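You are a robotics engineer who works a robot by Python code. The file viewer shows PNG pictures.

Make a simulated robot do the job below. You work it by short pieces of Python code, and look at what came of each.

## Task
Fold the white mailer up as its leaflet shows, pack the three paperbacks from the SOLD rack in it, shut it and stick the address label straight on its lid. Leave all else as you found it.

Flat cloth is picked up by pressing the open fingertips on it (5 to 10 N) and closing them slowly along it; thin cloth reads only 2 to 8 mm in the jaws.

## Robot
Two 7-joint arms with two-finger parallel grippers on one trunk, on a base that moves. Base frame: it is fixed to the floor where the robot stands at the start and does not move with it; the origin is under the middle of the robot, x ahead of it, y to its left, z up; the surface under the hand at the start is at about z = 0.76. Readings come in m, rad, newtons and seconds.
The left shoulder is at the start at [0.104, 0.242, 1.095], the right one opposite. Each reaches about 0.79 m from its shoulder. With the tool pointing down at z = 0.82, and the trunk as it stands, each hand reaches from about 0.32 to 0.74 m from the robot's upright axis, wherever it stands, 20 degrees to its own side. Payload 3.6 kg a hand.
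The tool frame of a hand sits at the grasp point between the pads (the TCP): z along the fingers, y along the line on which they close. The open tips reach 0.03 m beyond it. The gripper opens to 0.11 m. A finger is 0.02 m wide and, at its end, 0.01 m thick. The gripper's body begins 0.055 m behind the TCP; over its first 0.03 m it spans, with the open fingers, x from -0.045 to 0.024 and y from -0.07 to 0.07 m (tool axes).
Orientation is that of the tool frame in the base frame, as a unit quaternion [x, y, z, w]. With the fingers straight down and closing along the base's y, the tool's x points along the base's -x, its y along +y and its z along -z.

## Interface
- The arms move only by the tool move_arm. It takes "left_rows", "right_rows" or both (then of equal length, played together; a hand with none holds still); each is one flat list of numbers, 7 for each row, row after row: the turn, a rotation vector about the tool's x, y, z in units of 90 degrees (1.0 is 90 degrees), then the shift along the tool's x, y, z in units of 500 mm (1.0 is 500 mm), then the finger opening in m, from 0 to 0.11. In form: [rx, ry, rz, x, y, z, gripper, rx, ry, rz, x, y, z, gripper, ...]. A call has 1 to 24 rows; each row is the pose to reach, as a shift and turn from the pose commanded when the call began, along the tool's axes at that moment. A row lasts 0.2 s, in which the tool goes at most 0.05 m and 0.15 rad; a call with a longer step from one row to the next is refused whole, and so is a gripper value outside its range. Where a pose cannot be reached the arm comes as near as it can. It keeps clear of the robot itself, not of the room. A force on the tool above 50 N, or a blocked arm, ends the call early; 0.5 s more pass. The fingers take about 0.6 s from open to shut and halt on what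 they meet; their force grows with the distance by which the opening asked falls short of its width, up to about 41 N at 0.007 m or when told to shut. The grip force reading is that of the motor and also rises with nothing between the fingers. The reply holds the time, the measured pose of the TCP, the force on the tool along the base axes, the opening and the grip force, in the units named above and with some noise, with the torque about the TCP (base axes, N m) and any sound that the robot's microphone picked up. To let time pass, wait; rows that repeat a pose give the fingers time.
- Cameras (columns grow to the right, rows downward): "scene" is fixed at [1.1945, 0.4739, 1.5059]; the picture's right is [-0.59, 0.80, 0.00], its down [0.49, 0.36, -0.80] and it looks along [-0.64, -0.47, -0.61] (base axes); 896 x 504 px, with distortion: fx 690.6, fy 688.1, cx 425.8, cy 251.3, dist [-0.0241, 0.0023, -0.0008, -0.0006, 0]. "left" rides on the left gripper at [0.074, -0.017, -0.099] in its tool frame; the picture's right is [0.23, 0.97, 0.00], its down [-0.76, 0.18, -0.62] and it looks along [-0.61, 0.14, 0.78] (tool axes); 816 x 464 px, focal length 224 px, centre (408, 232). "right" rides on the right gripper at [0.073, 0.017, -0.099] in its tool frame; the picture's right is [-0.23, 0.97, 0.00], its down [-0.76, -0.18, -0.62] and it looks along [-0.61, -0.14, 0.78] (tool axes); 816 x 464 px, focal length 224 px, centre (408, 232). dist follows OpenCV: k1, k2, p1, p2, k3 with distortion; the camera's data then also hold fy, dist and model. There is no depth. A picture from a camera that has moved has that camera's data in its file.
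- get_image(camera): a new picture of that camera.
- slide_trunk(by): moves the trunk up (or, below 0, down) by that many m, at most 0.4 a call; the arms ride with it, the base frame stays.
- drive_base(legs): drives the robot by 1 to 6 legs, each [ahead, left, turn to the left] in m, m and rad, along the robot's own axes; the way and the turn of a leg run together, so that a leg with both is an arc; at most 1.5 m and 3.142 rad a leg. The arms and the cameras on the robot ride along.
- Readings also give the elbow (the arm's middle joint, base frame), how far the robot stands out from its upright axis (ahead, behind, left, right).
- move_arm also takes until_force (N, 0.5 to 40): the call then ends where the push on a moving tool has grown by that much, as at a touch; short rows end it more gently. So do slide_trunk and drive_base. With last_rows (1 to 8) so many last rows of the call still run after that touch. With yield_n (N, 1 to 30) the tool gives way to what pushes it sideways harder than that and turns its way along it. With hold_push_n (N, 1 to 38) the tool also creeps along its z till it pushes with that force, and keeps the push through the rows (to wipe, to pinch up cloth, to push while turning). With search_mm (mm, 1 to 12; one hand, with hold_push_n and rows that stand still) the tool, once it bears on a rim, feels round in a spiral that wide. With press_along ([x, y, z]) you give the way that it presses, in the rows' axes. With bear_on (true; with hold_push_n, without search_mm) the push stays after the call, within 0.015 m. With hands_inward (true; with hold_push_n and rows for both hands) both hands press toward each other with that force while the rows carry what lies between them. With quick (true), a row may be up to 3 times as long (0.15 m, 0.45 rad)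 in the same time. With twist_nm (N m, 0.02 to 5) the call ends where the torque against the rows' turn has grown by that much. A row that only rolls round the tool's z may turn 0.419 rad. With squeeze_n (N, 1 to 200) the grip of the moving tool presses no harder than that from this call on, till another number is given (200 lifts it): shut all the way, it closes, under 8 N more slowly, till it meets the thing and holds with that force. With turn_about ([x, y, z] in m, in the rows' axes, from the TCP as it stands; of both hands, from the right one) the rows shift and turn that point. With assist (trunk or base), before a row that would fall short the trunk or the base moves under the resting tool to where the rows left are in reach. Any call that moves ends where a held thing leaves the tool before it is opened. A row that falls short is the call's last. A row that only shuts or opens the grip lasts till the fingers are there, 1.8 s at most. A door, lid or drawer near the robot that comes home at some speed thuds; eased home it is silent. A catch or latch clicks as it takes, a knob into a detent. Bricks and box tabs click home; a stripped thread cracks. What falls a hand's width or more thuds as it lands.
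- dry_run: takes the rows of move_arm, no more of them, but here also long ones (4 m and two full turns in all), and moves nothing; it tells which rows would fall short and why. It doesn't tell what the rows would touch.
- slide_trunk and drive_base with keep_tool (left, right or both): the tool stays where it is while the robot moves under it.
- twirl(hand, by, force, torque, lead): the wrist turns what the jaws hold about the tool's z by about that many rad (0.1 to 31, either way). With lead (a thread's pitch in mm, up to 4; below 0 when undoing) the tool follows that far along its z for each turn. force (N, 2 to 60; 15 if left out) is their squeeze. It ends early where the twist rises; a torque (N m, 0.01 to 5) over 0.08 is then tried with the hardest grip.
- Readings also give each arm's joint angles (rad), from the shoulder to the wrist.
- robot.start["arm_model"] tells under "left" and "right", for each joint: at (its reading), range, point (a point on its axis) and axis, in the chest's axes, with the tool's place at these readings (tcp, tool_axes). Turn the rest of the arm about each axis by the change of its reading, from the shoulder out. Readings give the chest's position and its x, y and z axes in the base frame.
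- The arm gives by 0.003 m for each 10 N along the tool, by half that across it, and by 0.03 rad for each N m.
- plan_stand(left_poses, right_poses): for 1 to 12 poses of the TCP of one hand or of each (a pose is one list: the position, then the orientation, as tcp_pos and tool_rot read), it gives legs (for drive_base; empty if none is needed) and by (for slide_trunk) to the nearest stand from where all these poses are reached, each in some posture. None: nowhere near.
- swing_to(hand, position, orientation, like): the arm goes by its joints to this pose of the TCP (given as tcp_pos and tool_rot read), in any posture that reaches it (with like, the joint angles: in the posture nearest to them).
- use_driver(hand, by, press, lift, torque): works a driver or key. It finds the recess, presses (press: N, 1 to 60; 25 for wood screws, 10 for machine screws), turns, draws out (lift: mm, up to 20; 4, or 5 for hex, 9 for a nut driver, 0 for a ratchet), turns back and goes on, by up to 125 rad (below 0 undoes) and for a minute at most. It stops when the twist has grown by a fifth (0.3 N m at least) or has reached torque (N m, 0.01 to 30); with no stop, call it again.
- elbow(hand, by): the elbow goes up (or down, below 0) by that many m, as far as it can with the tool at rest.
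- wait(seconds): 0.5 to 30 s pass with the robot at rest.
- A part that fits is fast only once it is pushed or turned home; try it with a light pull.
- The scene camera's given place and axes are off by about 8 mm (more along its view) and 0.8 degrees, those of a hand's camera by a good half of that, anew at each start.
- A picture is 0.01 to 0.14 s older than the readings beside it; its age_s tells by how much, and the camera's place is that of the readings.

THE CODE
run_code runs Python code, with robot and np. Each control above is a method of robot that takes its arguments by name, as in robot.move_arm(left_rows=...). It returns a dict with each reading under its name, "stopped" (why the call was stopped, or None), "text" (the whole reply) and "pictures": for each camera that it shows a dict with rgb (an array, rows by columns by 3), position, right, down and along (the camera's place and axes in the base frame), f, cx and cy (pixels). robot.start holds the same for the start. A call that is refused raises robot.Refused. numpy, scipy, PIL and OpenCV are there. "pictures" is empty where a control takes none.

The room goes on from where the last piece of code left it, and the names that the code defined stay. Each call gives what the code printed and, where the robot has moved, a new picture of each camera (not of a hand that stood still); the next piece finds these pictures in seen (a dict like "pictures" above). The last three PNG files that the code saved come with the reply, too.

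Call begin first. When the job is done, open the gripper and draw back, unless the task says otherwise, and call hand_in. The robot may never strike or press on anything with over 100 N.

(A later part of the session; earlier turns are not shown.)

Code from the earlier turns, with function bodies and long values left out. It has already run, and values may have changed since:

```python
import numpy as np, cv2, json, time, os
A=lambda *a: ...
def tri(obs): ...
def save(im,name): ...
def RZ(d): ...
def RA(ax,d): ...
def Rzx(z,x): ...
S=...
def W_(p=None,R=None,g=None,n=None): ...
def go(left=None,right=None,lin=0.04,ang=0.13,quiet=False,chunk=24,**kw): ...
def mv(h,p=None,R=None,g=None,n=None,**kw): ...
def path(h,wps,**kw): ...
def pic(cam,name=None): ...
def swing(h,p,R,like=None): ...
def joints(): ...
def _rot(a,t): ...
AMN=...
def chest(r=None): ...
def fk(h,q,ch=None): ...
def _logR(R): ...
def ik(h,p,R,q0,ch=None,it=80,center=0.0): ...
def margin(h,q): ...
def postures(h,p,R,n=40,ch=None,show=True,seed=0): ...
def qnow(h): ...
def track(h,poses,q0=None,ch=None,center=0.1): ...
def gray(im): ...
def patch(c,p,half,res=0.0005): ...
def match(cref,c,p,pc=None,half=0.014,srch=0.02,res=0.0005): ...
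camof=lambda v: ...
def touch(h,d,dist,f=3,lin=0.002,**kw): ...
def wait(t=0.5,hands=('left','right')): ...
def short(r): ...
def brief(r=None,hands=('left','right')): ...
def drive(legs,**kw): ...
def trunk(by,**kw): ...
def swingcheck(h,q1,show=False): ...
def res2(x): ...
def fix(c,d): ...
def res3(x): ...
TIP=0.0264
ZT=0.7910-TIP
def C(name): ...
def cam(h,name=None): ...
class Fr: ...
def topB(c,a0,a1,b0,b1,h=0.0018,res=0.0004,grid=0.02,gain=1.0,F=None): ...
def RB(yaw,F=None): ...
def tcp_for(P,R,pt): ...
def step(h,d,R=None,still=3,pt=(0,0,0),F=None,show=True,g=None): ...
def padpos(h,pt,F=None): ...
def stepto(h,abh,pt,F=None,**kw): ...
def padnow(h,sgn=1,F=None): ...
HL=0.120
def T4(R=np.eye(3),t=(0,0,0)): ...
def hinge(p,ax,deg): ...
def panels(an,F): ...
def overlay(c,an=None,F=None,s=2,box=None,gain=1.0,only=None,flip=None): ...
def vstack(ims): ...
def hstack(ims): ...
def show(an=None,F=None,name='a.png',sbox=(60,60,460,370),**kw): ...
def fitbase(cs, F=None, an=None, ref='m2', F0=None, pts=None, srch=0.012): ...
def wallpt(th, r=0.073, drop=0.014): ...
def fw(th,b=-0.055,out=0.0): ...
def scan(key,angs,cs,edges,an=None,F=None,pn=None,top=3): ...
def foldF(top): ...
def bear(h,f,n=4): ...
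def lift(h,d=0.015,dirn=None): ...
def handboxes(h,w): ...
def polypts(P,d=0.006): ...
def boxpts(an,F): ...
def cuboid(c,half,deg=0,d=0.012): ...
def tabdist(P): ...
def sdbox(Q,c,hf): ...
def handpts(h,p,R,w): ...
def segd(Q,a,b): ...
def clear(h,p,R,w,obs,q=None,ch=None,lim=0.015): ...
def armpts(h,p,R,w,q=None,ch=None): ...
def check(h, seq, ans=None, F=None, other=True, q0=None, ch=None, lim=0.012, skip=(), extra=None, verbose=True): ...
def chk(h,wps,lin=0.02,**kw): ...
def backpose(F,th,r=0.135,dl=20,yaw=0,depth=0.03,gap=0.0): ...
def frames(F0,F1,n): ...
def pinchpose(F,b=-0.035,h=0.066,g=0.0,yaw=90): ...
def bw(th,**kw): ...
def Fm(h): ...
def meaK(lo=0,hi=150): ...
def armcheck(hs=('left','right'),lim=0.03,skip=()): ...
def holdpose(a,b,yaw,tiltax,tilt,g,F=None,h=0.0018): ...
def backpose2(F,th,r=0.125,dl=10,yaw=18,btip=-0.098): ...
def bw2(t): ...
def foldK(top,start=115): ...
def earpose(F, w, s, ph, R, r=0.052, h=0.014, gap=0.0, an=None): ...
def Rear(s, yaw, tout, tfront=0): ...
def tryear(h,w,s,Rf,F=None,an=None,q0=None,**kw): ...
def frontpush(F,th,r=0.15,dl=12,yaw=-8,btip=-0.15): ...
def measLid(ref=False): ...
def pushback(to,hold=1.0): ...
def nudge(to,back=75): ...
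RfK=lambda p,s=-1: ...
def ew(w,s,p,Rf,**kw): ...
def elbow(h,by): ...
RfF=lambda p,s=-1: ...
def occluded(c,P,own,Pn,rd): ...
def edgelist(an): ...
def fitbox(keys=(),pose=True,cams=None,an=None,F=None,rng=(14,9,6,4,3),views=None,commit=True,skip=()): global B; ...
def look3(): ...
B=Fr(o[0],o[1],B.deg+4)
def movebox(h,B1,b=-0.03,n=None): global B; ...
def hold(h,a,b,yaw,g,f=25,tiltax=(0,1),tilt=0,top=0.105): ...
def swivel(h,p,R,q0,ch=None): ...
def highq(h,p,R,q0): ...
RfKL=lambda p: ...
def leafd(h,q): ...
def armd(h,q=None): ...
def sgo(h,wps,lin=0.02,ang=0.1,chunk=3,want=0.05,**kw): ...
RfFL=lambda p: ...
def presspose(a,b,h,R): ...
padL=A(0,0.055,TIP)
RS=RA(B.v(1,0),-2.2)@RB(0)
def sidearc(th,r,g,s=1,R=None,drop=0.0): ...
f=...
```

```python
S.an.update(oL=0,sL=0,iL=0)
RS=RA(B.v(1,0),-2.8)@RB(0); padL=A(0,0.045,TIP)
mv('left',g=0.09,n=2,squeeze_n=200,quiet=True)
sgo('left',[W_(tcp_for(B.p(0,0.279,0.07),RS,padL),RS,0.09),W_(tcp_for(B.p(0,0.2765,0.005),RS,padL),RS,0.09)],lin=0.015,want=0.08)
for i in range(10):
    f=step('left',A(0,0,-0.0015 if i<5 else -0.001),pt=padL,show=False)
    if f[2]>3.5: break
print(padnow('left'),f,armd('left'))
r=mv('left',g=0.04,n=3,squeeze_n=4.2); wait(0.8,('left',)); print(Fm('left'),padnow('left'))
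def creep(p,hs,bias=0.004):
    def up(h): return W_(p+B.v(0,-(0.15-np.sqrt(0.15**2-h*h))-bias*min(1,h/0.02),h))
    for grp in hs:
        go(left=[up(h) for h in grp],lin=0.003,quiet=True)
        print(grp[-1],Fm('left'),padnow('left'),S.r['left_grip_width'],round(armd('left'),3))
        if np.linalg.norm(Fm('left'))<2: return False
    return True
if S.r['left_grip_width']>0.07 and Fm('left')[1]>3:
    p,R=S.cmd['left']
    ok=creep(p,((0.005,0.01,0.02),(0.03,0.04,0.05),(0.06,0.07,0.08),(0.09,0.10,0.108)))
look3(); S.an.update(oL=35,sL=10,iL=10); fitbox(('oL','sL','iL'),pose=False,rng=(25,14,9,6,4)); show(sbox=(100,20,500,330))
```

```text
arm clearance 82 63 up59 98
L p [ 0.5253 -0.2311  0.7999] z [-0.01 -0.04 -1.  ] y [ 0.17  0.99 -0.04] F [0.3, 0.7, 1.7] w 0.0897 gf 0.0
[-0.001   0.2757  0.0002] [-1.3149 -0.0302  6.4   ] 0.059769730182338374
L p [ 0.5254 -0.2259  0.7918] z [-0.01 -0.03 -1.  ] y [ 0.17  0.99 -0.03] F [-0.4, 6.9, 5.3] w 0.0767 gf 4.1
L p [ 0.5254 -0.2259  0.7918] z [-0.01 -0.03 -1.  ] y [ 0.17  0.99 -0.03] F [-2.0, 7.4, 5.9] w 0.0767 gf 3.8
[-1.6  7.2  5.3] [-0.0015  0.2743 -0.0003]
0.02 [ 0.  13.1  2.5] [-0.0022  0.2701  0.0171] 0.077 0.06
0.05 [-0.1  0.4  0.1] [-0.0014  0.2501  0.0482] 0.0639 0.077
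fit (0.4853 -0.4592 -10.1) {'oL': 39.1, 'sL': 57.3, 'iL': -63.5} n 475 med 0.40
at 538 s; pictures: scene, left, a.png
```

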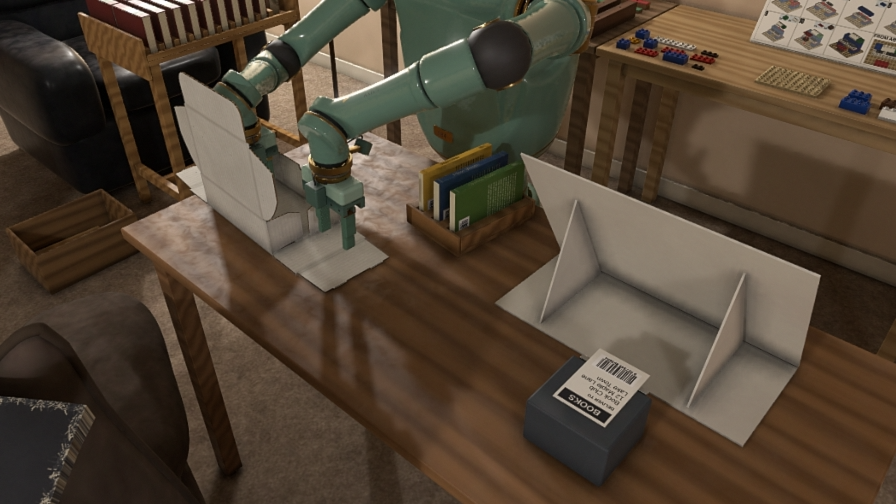

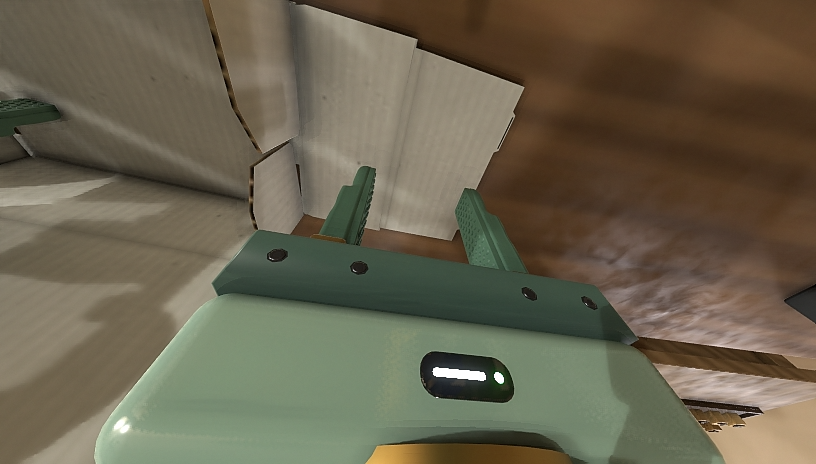

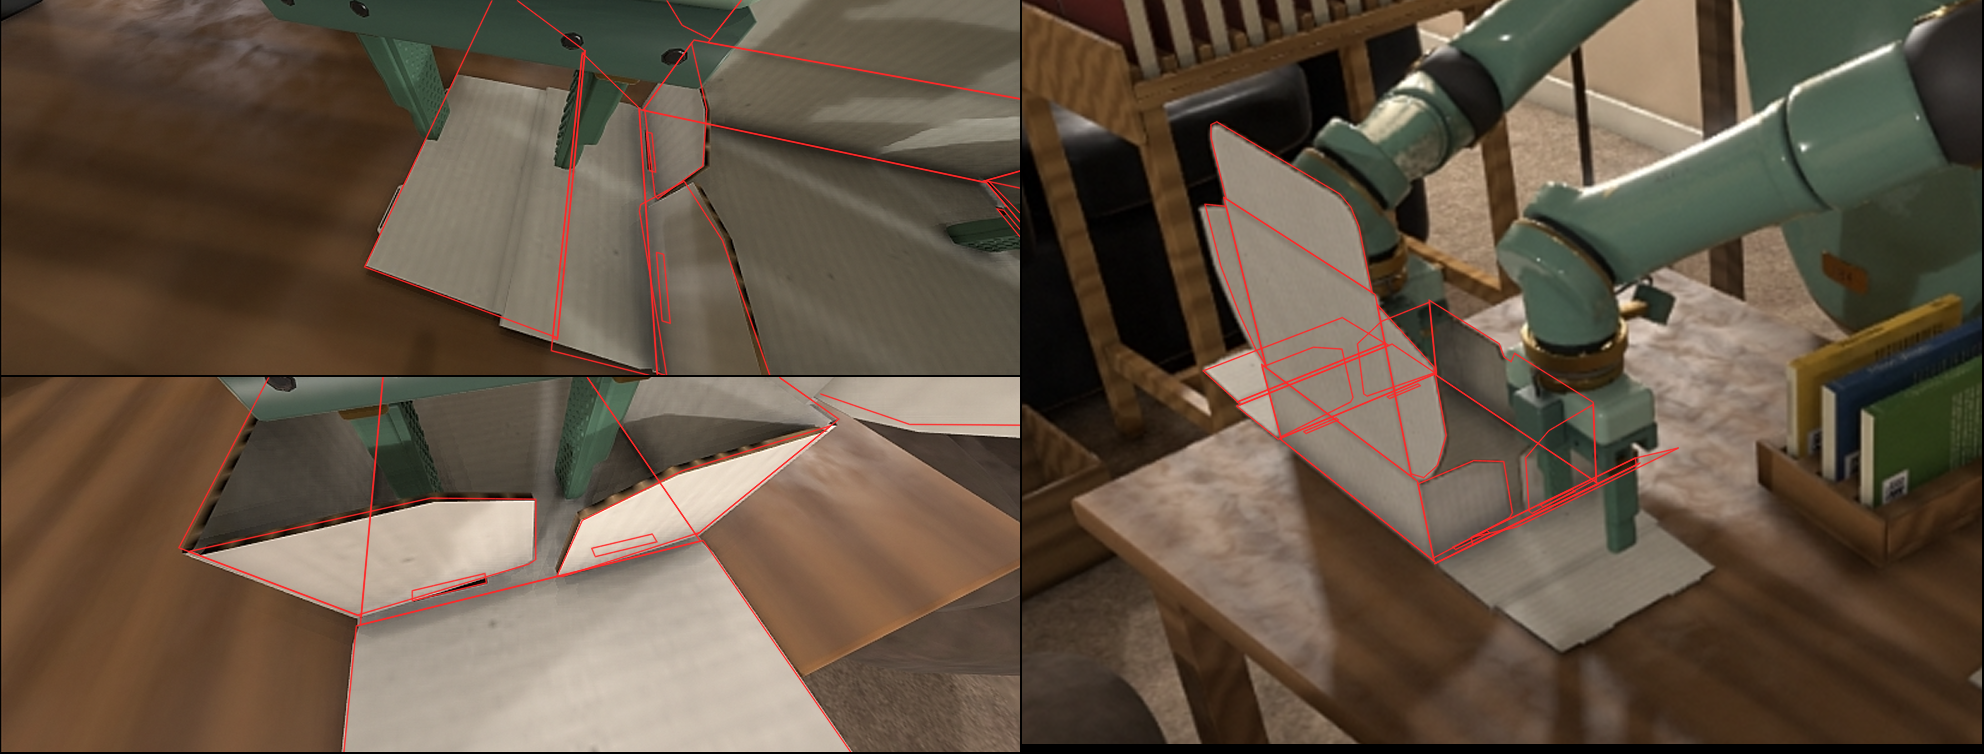

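```python
S.an.update(oL=0,sL=0,iL=0)
import glob
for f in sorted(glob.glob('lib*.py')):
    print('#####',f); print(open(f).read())
```

```text
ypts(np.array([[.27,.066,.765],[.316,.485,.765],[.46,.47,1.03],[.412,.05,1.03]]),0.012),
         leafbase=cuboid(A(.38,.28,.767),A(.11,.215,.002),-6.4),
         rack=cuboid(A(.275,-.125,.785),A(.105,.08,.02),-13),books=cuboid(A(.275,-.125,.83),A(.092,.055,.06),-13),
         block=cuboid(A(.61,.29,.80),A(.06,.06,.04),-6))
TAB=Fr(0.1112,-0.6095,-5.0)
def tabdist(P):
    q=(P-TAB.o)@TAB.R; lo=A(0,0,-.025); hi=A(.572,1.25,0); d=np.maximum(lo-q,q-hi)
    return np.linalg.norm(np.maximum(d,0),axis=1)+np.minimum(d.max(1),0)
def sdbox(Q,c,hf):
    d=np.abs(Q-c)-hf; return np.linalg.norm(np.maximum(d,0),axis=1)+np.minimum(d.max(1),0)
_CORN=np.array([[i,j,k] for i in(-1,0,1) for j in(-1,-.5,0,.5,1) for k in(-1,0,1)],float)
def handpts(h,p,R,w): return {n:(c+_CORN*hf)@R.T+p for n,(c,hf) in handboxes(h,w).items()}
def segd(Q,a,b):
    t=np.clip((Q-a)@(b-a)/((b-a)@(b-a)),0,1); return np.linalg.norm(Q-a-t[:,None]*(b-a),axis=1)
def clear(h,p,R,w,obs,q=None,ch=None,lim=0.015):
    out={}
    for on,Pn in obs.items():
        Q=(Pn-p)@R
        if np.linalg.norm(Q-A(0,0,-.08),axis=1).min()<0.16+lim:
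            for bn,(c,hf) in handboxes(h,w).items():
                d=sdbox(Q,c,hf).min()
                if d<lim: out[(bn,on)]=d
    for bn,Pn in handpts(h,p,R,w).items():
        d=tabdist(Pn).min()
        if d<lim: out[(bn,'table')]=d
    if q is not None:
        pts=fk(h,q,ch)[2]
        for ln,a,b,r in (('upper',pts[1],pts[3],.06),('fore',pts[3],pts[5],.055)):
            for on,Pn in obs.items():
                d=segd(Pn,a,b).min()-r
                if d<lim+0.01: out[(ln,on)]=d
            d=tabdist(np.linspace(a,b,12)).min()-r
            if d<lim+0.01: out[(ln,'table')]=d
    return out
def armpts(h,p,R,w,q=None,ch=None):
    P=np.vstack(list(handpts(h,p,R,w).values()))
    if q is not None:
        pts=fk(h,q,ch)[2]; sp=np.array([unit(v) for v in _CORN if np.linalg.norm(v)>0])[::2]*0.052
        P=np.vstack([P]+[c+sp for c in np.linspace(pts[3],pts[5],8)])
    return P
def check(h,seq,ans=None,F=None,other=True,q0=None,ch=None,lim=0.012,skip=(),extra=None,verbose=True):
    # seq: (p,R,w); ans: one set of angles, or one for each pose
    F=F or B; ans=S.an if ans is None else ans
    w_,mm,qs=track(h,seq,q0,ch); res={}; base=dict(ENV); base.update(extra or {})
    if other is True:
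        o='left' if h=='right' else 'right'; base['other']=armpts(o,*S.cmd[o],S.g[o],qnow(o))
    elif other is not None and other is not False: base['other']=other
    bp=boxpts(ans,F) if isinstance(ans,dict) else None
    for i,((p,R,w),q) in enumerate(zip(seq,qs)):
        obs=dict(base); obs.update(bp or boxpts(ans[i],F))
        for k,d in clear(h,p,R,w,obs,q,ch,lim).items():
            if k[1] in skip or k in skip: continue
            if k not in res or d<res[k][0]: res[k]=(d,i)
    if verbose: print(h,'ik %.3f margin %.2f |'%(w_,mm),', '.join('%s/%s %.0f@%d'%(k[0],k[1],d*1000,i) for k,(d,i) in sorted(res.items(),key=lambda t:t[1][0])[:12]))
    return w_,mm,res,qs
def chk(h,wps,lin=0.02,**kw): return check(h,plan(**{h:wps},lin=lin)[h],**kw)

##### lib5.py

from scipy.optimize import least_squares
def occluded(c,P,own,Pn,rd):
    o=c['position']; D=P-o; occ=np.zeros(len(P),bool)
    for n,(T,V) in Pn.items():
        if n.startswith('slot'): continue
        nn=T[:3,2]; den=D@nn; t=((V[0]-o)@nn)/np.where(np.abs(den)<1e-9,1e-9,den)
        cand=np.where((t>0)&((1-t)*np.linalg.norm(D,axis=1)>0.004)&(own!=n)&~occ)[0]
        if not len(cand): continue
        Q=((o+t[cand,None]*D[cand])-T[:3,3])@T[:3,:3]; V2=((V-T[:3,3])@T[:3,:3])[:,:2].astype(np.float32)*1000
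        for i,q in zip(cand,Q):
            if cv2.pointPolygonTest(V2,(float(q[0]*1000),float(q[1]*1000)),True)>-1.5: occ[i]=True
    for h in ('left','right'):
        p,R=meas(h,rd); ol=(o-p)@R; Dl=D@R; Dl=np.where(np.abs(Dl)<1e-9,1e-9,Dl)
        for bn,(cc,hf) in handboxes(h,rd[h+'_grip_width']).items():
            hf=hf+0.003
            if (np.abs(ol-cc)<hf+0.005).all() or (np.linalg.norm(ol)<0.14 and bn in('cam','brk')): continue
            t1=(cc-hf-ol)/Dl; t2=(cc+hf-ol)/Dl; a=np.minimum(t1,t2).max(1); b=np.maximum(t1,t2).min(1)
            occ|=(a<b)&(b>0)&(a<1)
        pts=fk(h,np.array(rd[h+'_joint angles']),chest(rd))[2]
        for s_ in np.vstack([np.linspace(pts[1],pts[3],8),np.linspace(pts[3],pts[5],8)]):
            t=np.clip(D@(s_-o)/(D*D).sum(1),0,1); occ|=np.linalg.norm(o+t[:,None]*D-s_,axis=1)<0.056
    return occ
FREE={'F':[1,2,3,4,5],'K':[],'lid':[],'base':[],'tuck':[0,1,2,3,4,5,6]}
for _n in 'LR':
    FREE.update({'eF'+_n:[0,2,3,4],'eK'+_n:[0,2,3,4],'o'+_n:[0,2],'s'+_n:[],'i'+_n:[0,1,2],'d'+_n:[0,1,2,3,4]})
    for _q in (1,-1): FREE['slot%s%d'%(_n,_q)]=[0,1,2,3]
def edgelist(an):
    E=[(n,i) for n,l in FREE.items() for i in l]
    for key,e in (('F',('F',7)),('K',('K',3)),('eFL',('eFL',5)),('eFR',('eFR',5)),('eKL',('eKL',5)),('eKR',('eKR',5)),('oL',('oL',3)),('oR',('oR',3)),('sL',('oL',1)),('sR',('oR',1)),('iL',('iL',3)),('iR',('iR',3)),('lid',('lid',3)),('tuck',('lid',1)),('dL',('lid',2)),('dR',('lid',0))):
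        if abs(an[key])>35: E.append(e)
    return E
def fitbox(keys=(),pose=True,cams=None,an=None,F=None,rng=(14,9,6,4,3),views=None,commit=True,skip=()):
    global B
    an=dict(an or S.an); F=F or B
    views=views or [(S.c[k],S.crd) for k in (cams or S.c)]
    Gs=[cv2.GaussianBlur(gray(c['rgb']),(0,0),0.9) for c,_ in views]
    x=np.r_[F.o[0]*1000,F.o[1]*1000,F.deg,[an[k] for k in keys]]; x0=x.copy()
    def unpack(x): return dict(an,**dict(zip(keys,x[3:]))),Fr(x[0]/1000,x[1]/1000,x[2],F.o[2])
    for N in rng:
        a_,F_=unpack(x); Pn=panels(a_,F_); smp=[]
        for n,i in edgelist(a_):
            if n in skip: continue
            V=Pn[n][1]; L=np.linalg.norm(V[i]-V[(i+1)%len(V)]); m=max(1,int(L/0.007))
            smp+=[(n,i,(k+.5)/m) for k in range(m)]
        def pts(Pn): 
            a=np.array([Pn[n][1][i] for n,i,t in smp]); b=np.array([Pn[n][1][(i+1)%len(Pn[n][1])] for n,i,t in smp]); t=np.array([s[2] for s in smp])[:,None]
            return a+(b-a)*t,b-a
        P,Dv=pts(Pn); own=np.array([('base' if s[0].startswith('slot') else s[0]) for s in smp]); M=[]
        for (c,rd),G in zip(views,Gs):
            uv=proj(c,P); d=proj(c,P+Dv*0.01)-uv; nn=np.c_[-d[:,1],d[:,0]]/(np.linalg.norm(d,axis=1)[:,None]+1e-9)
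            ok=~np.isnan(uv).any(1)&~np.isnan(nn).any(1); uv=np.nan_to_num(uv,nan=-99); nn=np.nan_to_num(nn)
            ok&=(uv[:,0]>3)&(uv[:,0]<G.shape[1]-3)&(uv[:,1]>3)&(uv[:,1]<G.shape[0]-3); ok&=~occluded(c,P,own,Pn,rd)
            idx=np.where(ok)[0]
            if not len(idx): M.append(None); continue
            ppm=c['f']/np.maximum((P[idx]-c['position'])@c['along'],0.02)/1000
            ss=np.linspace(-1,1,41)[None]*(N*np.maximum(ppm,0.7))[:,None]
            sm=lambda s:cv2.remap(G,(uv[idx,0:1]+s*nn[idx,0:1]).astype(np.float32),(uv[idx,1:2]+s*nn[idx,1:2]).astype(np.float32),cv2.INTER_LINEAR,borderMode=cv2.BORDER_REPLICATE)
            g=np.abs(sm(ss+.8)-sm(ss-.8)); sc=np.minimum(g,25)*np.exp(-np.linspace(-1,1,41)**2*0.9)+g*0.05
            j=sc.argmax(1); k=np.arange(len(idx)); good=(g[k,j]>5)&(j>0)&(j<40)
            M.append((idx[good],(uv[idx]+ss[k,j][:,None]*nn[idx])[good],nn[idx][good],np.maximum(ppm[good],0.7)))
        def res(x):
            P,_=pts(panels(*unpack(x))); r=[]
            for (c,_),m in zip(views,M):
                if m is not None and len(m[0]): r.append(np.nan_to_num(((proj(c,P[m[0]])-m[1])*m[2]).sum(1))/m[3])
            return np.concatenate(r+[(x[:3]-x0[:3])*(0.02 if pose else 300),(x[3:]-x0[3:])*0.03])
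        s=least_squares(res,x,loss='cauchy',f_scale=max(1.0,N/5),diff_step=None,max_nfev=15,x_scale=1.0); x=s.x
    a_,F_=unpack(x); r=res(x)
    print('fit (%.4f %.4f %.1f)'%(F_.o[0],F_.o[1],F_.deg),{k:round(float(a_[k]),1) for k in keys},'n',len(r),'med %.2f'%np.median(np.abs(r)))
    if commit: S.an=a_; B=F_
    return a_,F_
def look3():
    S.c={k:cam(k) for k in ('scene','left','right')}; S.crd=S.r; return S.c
at 538 s; pictures: none, as the robot has not moved
```

```python
look3(); show(sbox=(100,20,500,330)); save(S.c['scene']['rgb'],'b.png'); brief(); joints()
```

```text
L p [ 0.5222 -0.2431  0.8405] z [-0.01 -0.04 -1.  ] y [ 0.17  0.98 -0.04] F [0.0, 0.4, 0.1] w 0.0639 gf 0.1
R p [ 0.4633 -0.5314  0.7925] z [ 0.    0.01 -1.  ] y [-0.98  0.18 -0.  ] F [1.5, -2.3, 26.1] w 0.0597 gf 0.5
left [2.002, 0.461, -2.164, 1.62, 2.121, -1.22, 1.414] elbow [0.4209, -0.0016, 1.16]
right [1.075, 0.422, -0.937, 1.55, 1.714, -2.241, 0.042] elbow [0.219, -0.6815, 0.9367]
base [-0.0303, -0.2733, -0.21] chest [0.0436, -0.2887, 1.1195] travel [-0.233, 0.531] out [0.594, 0.315, 0.436, 0.425]
at 539 s; pictures: a.png, b.png
```

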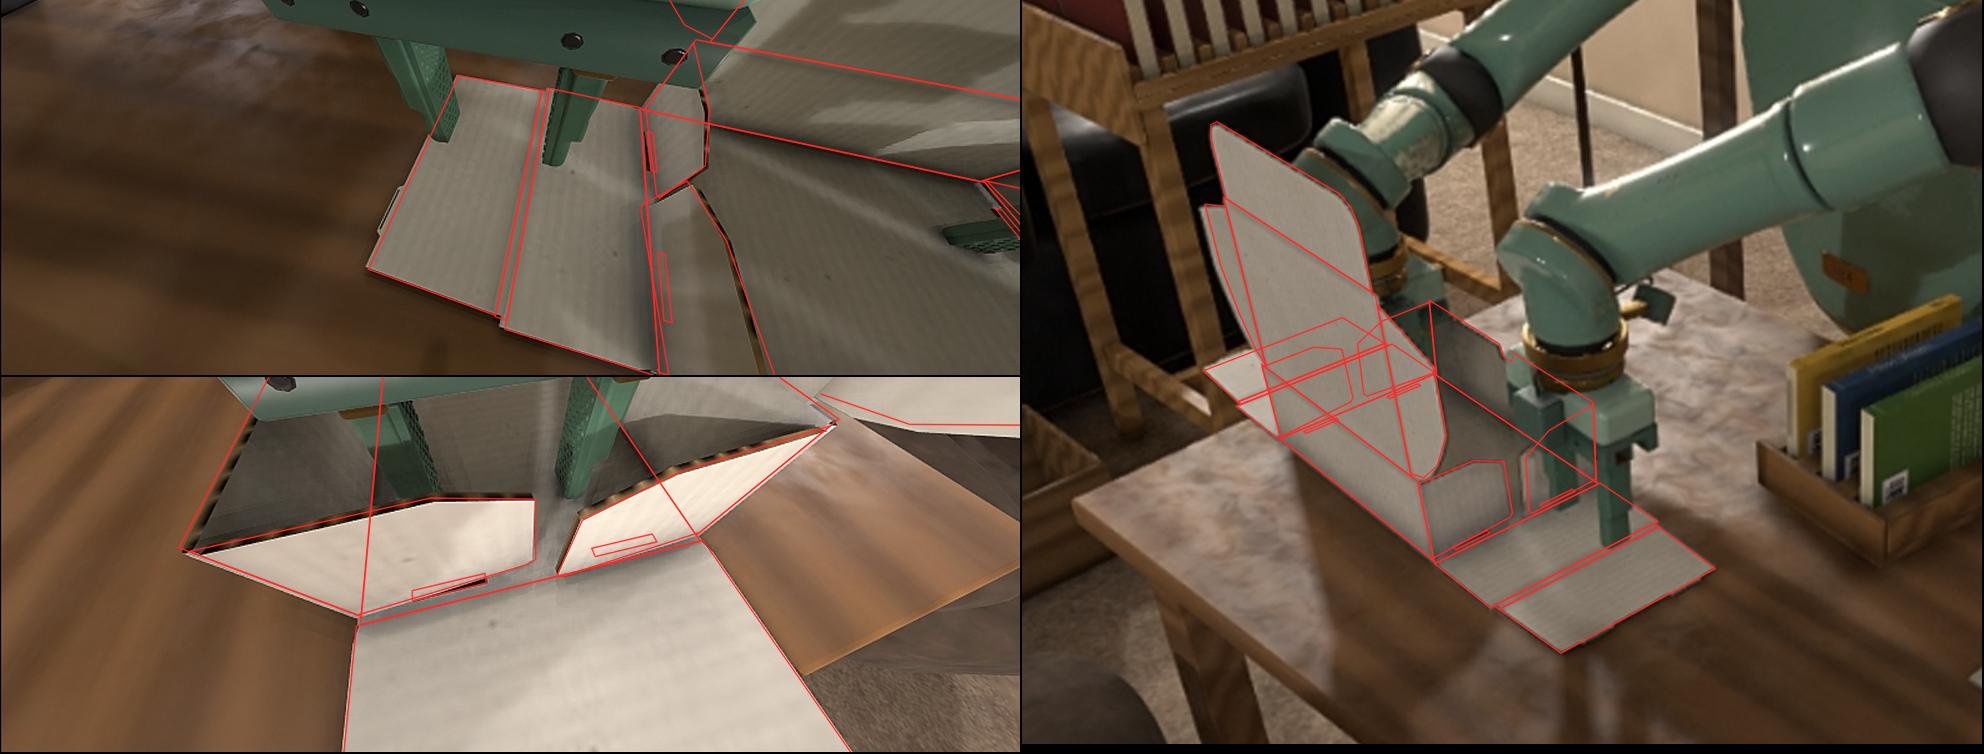

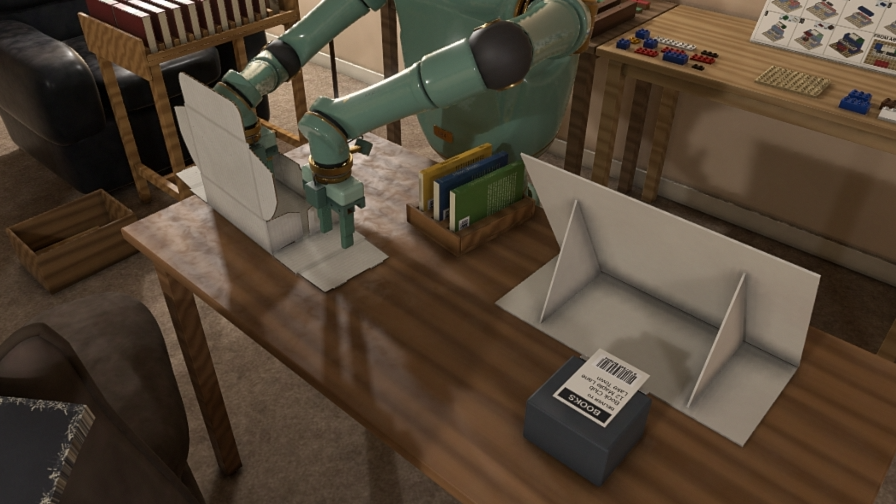

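```python
def Rramp(s,t,yaw=0,F=None):
    F=F or B; t=np.radians(t); u=RZ(yaw)@F.v(0,s)
    return Rzx(-np.sin(t)*u-np.cos(t)*A(0,0,1),-np.cos(t)*u+np.sin(t)*A(0,0,1))
print(AMN['left']['rng'])
for t in (45,55):
  for yaw in (0,20,35):
    R=Rramp(1,t,yaw); pt=A(.01,0,TIP)
    hh=0.02*np.sin(np.radians(t))+0.003
    wl=[W_(S.cmd['left'][0]+A(0,0,.04),None,0.0),W_(tcp_for(B.p(-.05,.29,.07),R,pt),R),W_(tcp_for(B.p(-.05,.29,hh),R,pt)),W_(tcp_for(B.p(-.05,.23,hh),R,pt))]
    wl+=[W_(tcp_for(B.p(-.05,HL+.11*np.cos(np.radians(th)),.11*np.sin(np.radians(th))),R,pt)) for th in (20,40,60,80,90)]
    print(t,yaw,end=' '); w_,mm,rs,qs=chk('left',wl,skip=('iL','oL','sL')); print('    ',np.round(qs[len(qs)//2],2),np.round(qs[-1],2))
```

```text
[[-1.1519  2.9671]
 [-0.4014  2.5656]
 [-2.5656  2.5656]
 [ 0.0349  2.5133]
 [-2.8623  2.8623]
 [-2.8623  2.8623]
 [-3.002   3.002 ]]
45 0 left ik 0.000 margin 0.28 | fore/leaf -55@25, upper/leaf -9@30, tip+/table 3@18, tip-/table 3@18
     [ 1.18  1.13 -1.22  1.76  2.34 -1.19  2.27] [ 1.55  0.79 -1.57  1.87  2.05 -0.91  2.72]
45 20 left ik 0.008 margin 0.02 | fore/leaf -52@12, upper/leaf -3@6, tip+/table 3@20, tip-/table 3@20
     [ 1.28  1.22 -1.39  1.96  2.03 -0.86  2.53] [ 2.27  0.51 -2.55  2.08  2.84  0.11  2.  ]
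45 35 left ik 0.071 margin 0.02 | fore/books -54@31, upper/books -51@29, fore/leaf -50@21, upper/rack -34@27, fore/rack -34@26, upper/table -18@25, fore/table -13@25, wrist/books -3@25, body/books -2@27, upper/leaf -2@6, tip+/table 3@22, tip-/table 3@22
     [ 1.3   1.25 -1.44  2.08  1.68 -0.75  2.88] [ 0.3  -0.38 -0.02  2.2   1.02 -2.14  2.98]
55 0 left ik 0.000 margin 0.39 | fore/leaf -53@11, upper/leaf -15@29, tip+/table 3@18, tip-/table 3@18
     [ 0.91  1.09 -0.94  1.68  2.48 -1.25  2.12] [ 1.2   0.81 -1.22  1.85  2.07 -0.97  2.58]
55 20 left ik 0.000 margin 0.02 | fore/leaf -54@11, upper/leaf -6@6, tip+/table 3@20, tip-/table 3@20, body/books 11@23
     [ 1.    1.23 -1.15  1.91  2.22 -0.79  2.23] [ 2.13  0.65 -2.47  2.1   2.35  0.19  2.27]
55 35 left ik 0.041 margin 0.02 | fore/books -55@31, fore/leaf -53@21, fore/rack -29@28, upper/rack -29@30, upper/books -28@30, upper/table -18@28, fore/table -13@28, wrist/books -7@26, body/books -6@23, upper/leaf -4@6, rail/books 2@21, tip+/table 3@22
     [ 1.13  1.28 -1.34  2.05  1.82 -0.54  2.55] [ 0.28 -0.38  0.03  2.23  1.13 -2.1   2.98]
at 539 s; pictures: none, as the robot has not moved
```

```python
def best(h,p,R,q0=None):
    q0=qnow(h) if q0 is None else q0
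    qs=swivel(h,p,R,ik(h,p,R,q0)[0]); 
    if not qs: return 'none'
    d=np.array([armd(h,q) for q in qs]); m=np.array([margin(h,q) for q in qs]); i=np.argmax(np.where(m>0.15,d,-1))
    return 'd %.3f..%.3f'%(d.min(),d.max()),round(d[i],3),np.round(qs[i],2),np.round(fk(h,qs[i])[2][3],2)
for t in (35,45,55):
  for yaw in (-20,0,20):
    R=Rramp(1,t,yaw); pt=A(.01,0,TIP)
    print('i',t,yaw,*best('left',tcp_for(B.p(-.05,.28,0.02),R,pt),R))
for t in (25,35):
  for yaw in (0,20,40):
    R=RZ(yaw)@RA(B.v(1,0),-t)@RB(0)
    print('ii',t,yaw,np.round(R[:,2]@B.R,2),*best('left',tcp_for(B.p(-.05,.28,0.02),R,A(0,0,TIP)),R))
```

```text
i 35 -20 d -0.059..-0.002 -0.013 [ 0.68  0.38 -0.14  1.56  2.22 -2.66  2.78] [0.29 0.02 0.87]
i 35 0 d -0.059..-0.003 -0.022 [ 0.53  0.43 -0.09  1.76  1.95 -2.3   2.84] [0.25 0.04 0.85]
i 35 20 d -0.060..-0.052 -0.053 [ 2.    1.   -2.41  1.95  1.92 -0.41  2.67] [0.35 0.15 1.13]
i 45 -20 d -0.058..-0.005 -0.01 [ 0.68  0.35 -0.06  1.44  2.34 -2.7   2.74] [0.29 0.01 0.87]
i 45 0 d -0.059..-0.007 -0.007 [ 0.5   0.3   0.1   1.69  2.04 -2.41  2.78] [0.24 0.01 0.84]
i 45 20 d -0.059..-0.008 -0.008 [ 0.32  0.31  0.12  1.91  1.74 -2.04  2.84] [0.19 0.03 0.82]
i 55 -20 d -0.058..-0.003 -0.013 [ 0.69  0.35 -0.03  1.3   2.45 -2.68  2.66] [0.29 0.01 0.87]
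i 55 0 d -0.059..-0.010 -0.01 [ 0.48  0.28  0.17  1.59  2.13 -2.38  2.66] [0.24 0.01 0.83]
i 55 20 d -0.059..-0.013 -0.013 [ 0.28  0.23  0.24  1.85  1.82 -2.    2.67] [0.18 0.01 0.82]
ii 25 0 [ 0.   -0.42 -0.91] d -0.059..0.001 0.001 [ 0.58  0.32 -0.11  1.83  1.95 -2.62  1.55] [0.26 0.01 0.85]
ii 25 20 [ 0.14 -0.4  -0.91] d -0.053..0.002 0.002 [ 0.5   0.38 -0.14  1.96  1.7  -2.34  1.71] [0.24 0.03 0.84]
ii 25 40 [ 0.27 -0.32 -0.91] d -0.060..0.005 0.005 [ 0.44  0.4  -0.18  2.07  1.48 -2.2   1.99] [0.23 0.04 0.84]
ii 35 0 [-0.   -0.57 -0.82] d -0.058..-0.001 -0.001 [ 0.54  0.31 -0.    1.78  1.99 -2.51  1.39] [0.25 0.01 0.84]
ii 35 20 [ 0.2  -0.54 -0.82] d -0.060..0.001 0.001 [ 0.41  0.35 -0.01  1.96  1.69 -2.17  1.5 ] [0.22 0.03 0.83]
ii 35 40 [ 0.37 -0.44 -0.82] d -0.060..0.009 0.009 [ 0.31  0.42 -0.08  2.11  1.4  -1.91  1.76] [0.19 0.05 0.83]
at 539 s; pictures: none, as the robot has not moved
```

```python
RS=RA(B.v(1,0),-5.5)@RB(0)
print(RS[:,2]@B.R, RS[:,1]@B.R)
gL=0.10
wl=[W_(S.cmd['left'][0]+A(0,0,.035),None,0.08),W_(tcp_for(B.p(-.05,.285,.085),RS,A(0,gL/2,TIP)),RS,gL)]
chk('left',wl)
sgo('left',wl,squeeze_n=200)
lift('right',0.03)
p=S.cmd['right'][0].copy(); p[2]=ZT+0.125
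wr=[W_(p,RB(90),0.04),W_(B.p(-0.080,0.035,0.125)),W_(B.p(-0.080,0.035,0.060))]
w_,mm,rs,qs=chk('right',wr)
assert w_<0.003 and all(v[0]>0.003 for v in rs.values())
go(right=wr,lin=0.02)
armcheck()
look3(); show(sbox=(100,20,500,330))
```

```text
[-0.     -0.0958 -0.9954] [ 0.      0.9954 -0.0958]
left ik 0.000 margin 0.61 | fore/leaf 12@4, upper/leaf 16@4
arm clearance 90 82
L p [ 0.476  -0.2179  0.8809] z [-0.01 -0.09 -1.  ] y [ 0.17  0.98 -0.09] F [0.6, -0.2, -0.5] w 0.0999 gf 0.0
right ik 0.000 margin 0.68 | 
R p [ 0.4116 -0.409   0.8241] z [ 0.  0. -1.] y [-0.99  0.17 -0.  ] F [-0.5, -0.2, -0.1] w 0.0398 gf 0.1
  left [ 2.13  0.62 -2.16  1.9   2.1  -1.22  1.51] 
  right [ 1.2   0.3  -1.2   1.76  1.88 -2.3   0.52] fin-/F 19, fin+/F 20
at 545 s; pictures: scene, right, left, a.png
```

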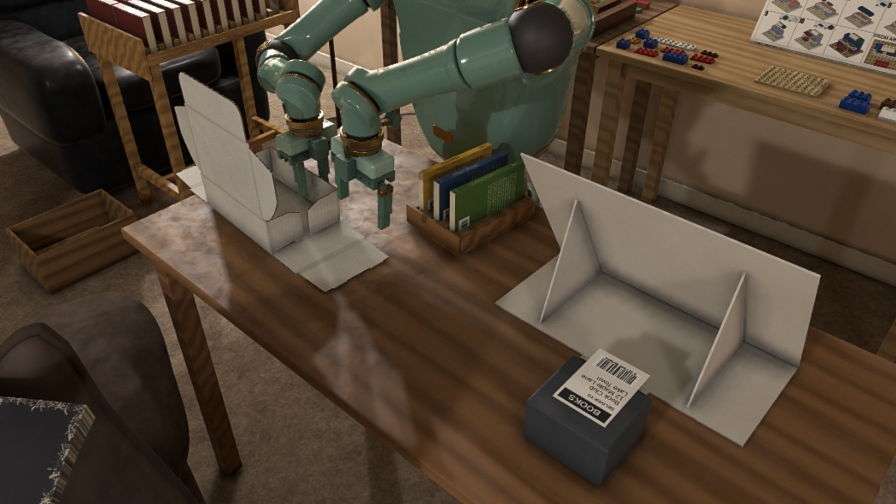

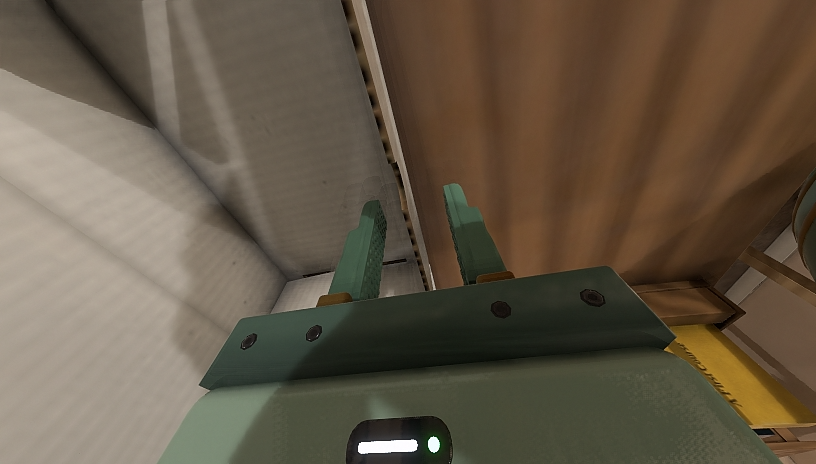

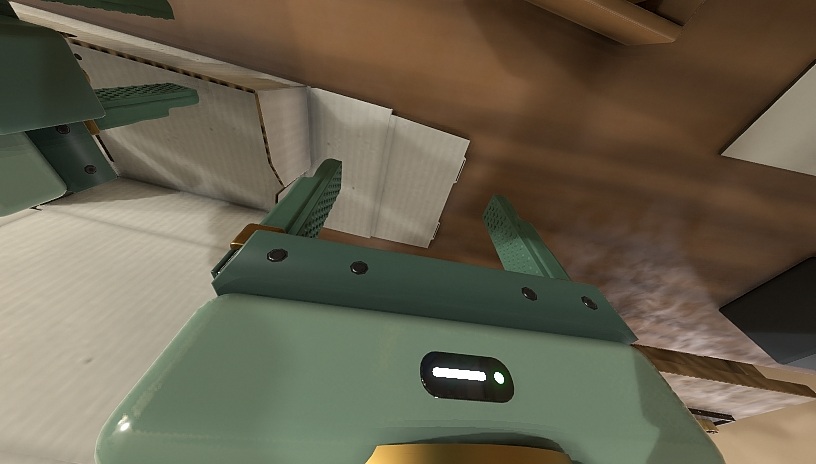

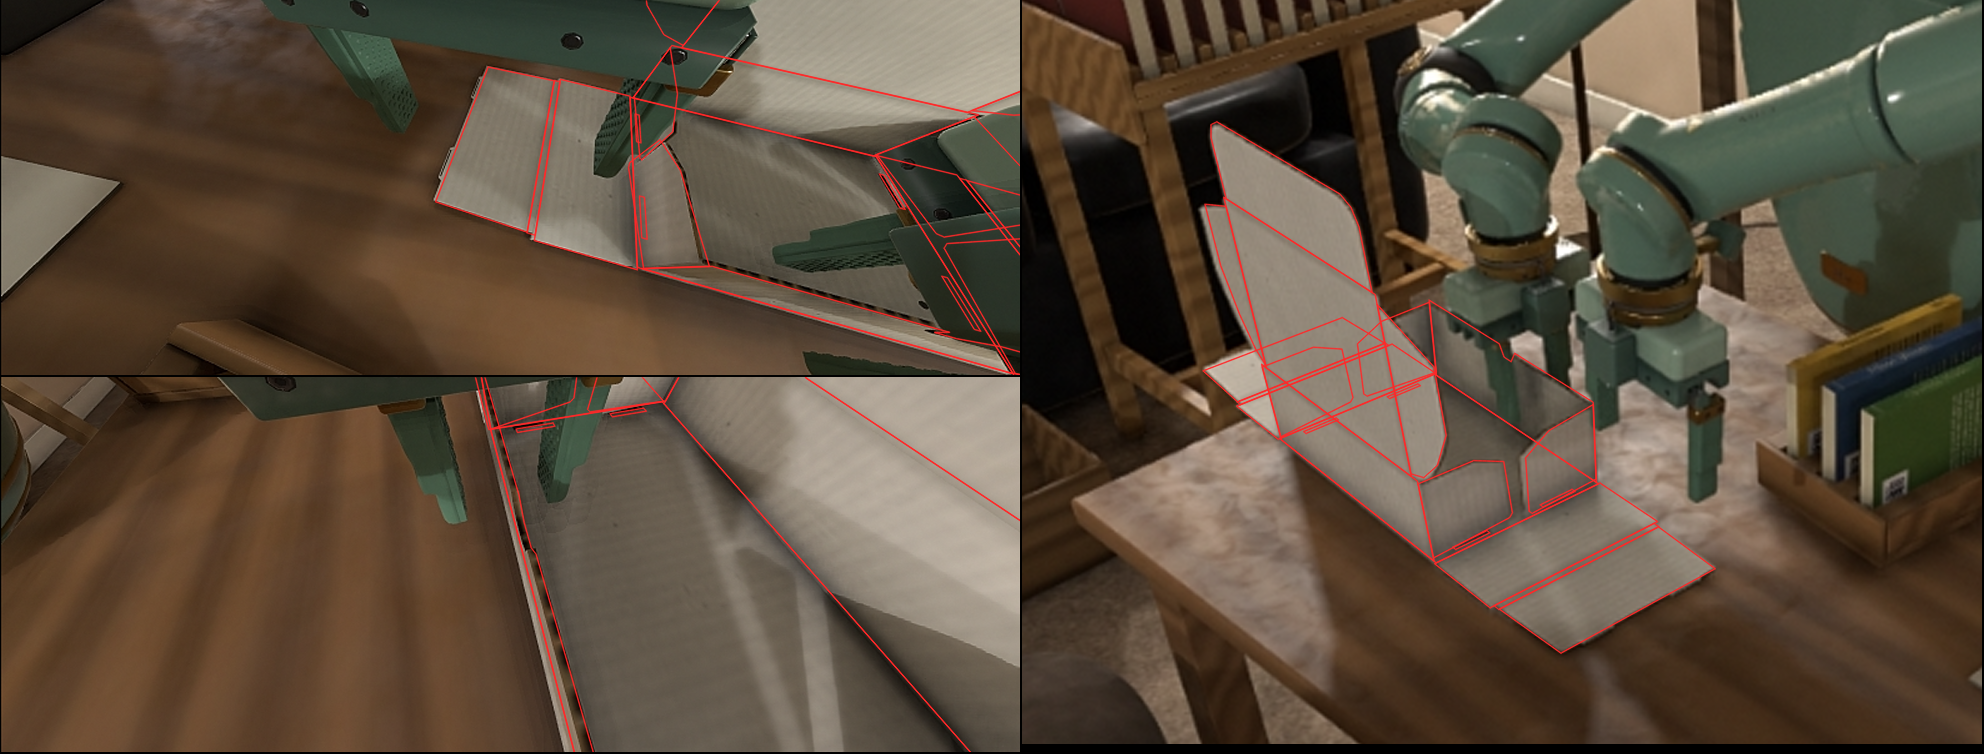

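```python
bp=-0.028
mv('right',B.p(-0.0785,bp,0.060),lin=0.02,quiet=True)
go(right=[W_(B.p(-0.0768,bp,0.060),None,0.0),W_(n=6)],squeeze_n=30)
wait(0.5,('right',))
def tiltB(deg,P,R):
    Q=RA(B.v(1,0),deg); c0=B.p(0,-0.19,0); return c0+Q@(P-c0),Q@R
P0,R0=S.cmd['right']; S.pinch0=(P0.copy(),R0.copy())
go(right=[W_(*tiltB(d,P0,R0)) for d in (1.5,3,4.5,6)]+[W_(n=2)],lin=0.01)
look3()
Bt=Fr(0,0,0); Bt.o,Bt.R=tiltB(6,B.o,B.R)
show(F=Bt,sbox=(100,20,500,330))
```

```text
R p [ 0.4044 -0.4741  0.8237] z [ 0.  0. -1.] y [-0.98  0.17 -0.  ] F [0.2, -0.3, 0.9] w 0.0026 gf 25.1
R p [ 0.4044 -0.4742  0.8237] z [ 0.  0. -1.] y [-0.98  0.17 -0.  ] F [0.5, -0.1, 1.0] w 0.0026 gf 25.4
R p [ 0.403  -0.4808  0.8413] z [ 0.02  0.1  -1.  ] y [-0.99  0.17  0.  ] F [0.5, -0.4, 0.2] w 0.0026 gf 25.3
at 550 s; pictures: scene, right, a.png
```

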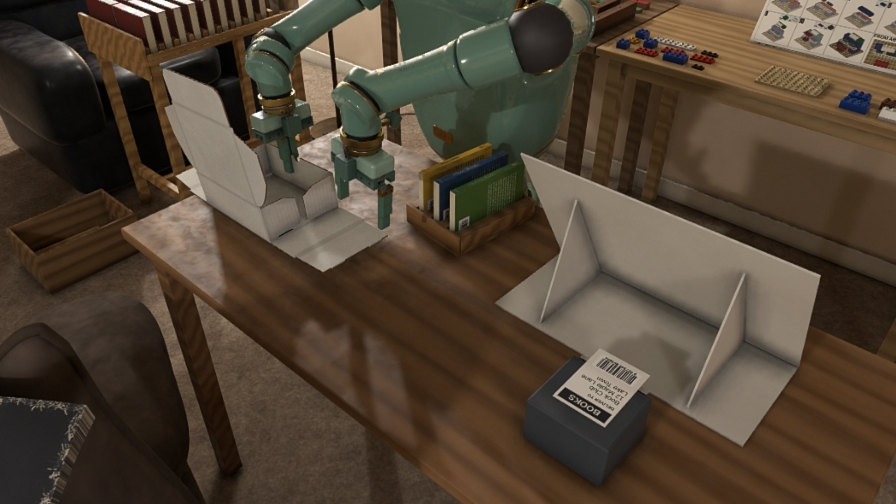

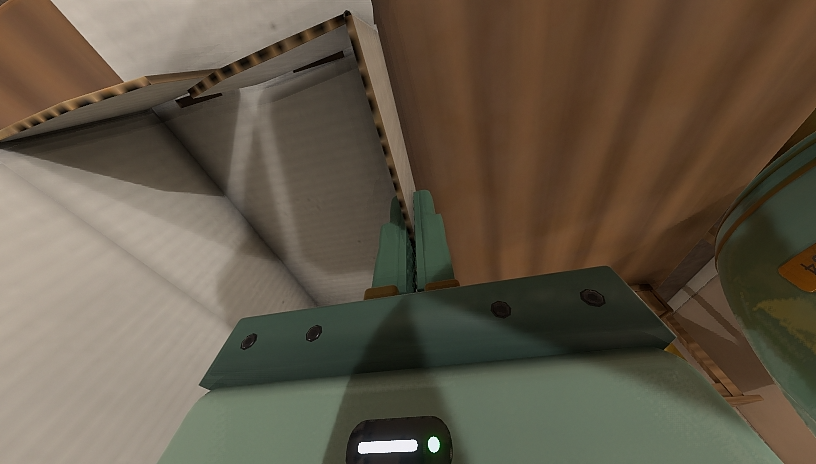

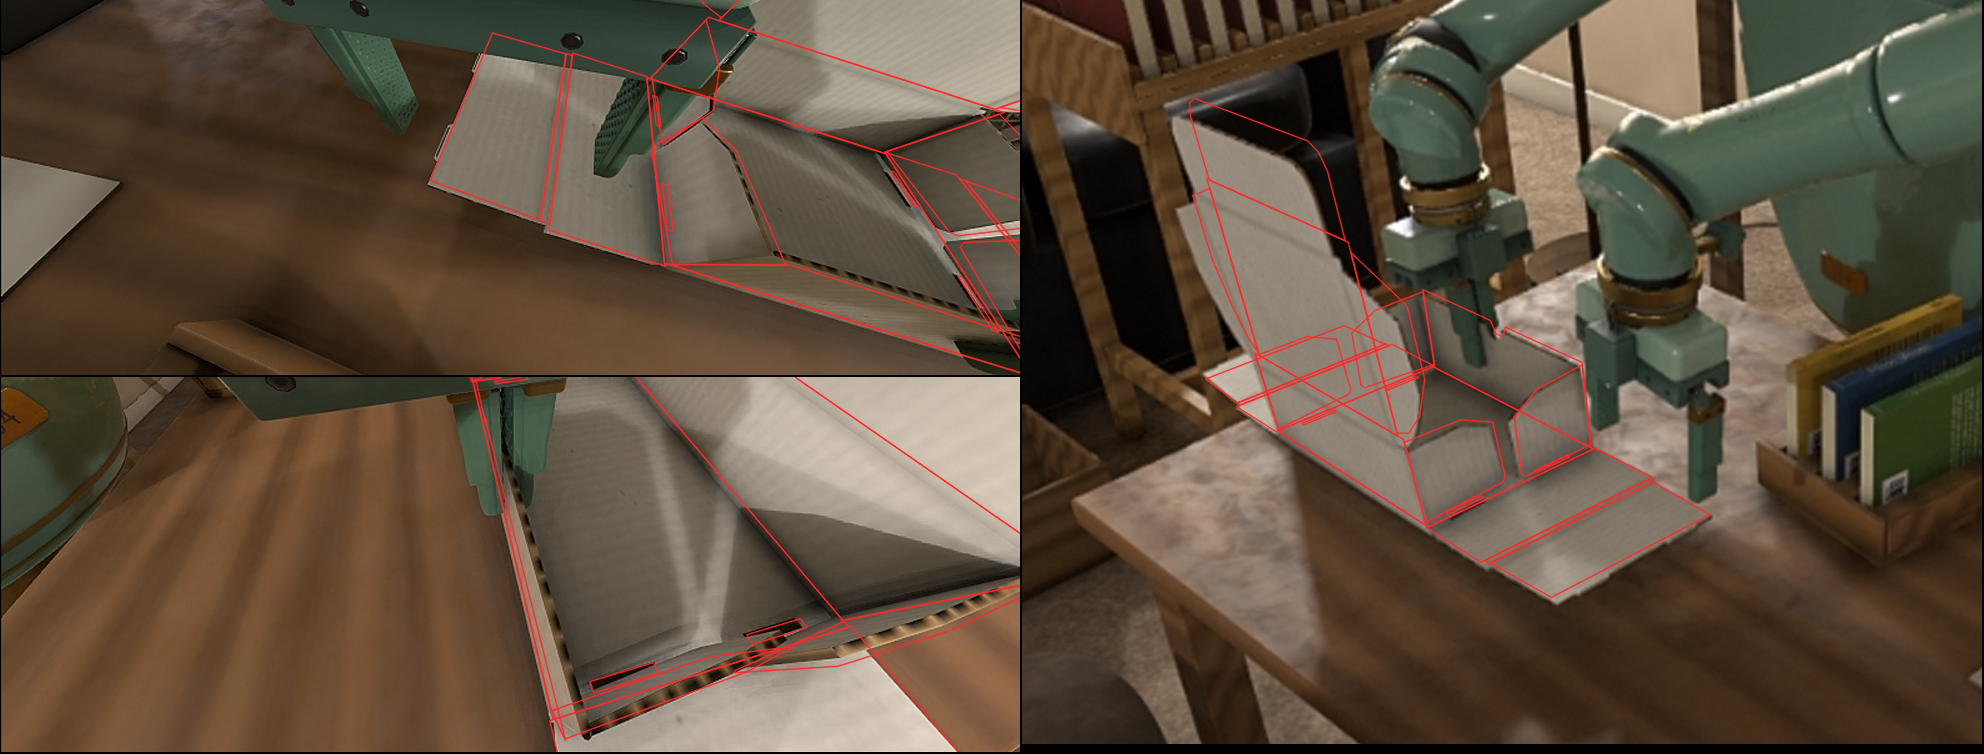

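```python
Pc,e=tri([(S.c['left'],(473.6,151.2)),(S.c['scene'],(387.3,235.8))]); qc=B.inv(Pc); print(qc,e, B.inv(Bt.p(-.0705,.2705,.001)))
ac=-0.066; he=qc[2]
gL=0.096
wl=[W_(tcp_for(B.p(ac,qc[1]+.008,.075),RS,A(0,gL/2,TIP)),RS,gL),W_(tcp_for(B.p(ac,qc[1]+.008,he-.013),RS,A(0,gL/2,TIP)),RS,gL)]
chk('left',wl,F=Bt)
sgo('left',wl,lin=0.015)
print(padnow('left',1),padnow('left',-1))
look3(); show(F=Bt,sbox=(100,20,500,330))
```

```text
[-0.0726  0.2683  0.0448] [array([-0.6,  0.4]), array([0.3, 0. ])] [-0.0705  0.2679  0.0491]
left ik 0.000 margin 0.56 | fore/leaf -18@4, upper/leaf -11@4, tip-/oL 1@4, tip+/iL 9@3, tip-/sL 10@4
arm clearance 70 55
L p [ 0.4581 -0.2206  0.8309] z [-0.02 -0.09 -1.  ] y [ 0.17  0.98 -0.09] F [-0.4, 0.2, 0.0] w 0.0955 gf 0.0
[-0.0688  0.2753  0.0356] [-0.0683  0.1802  0.0444]
at 553 s; pictures: scene, left, a.png
```

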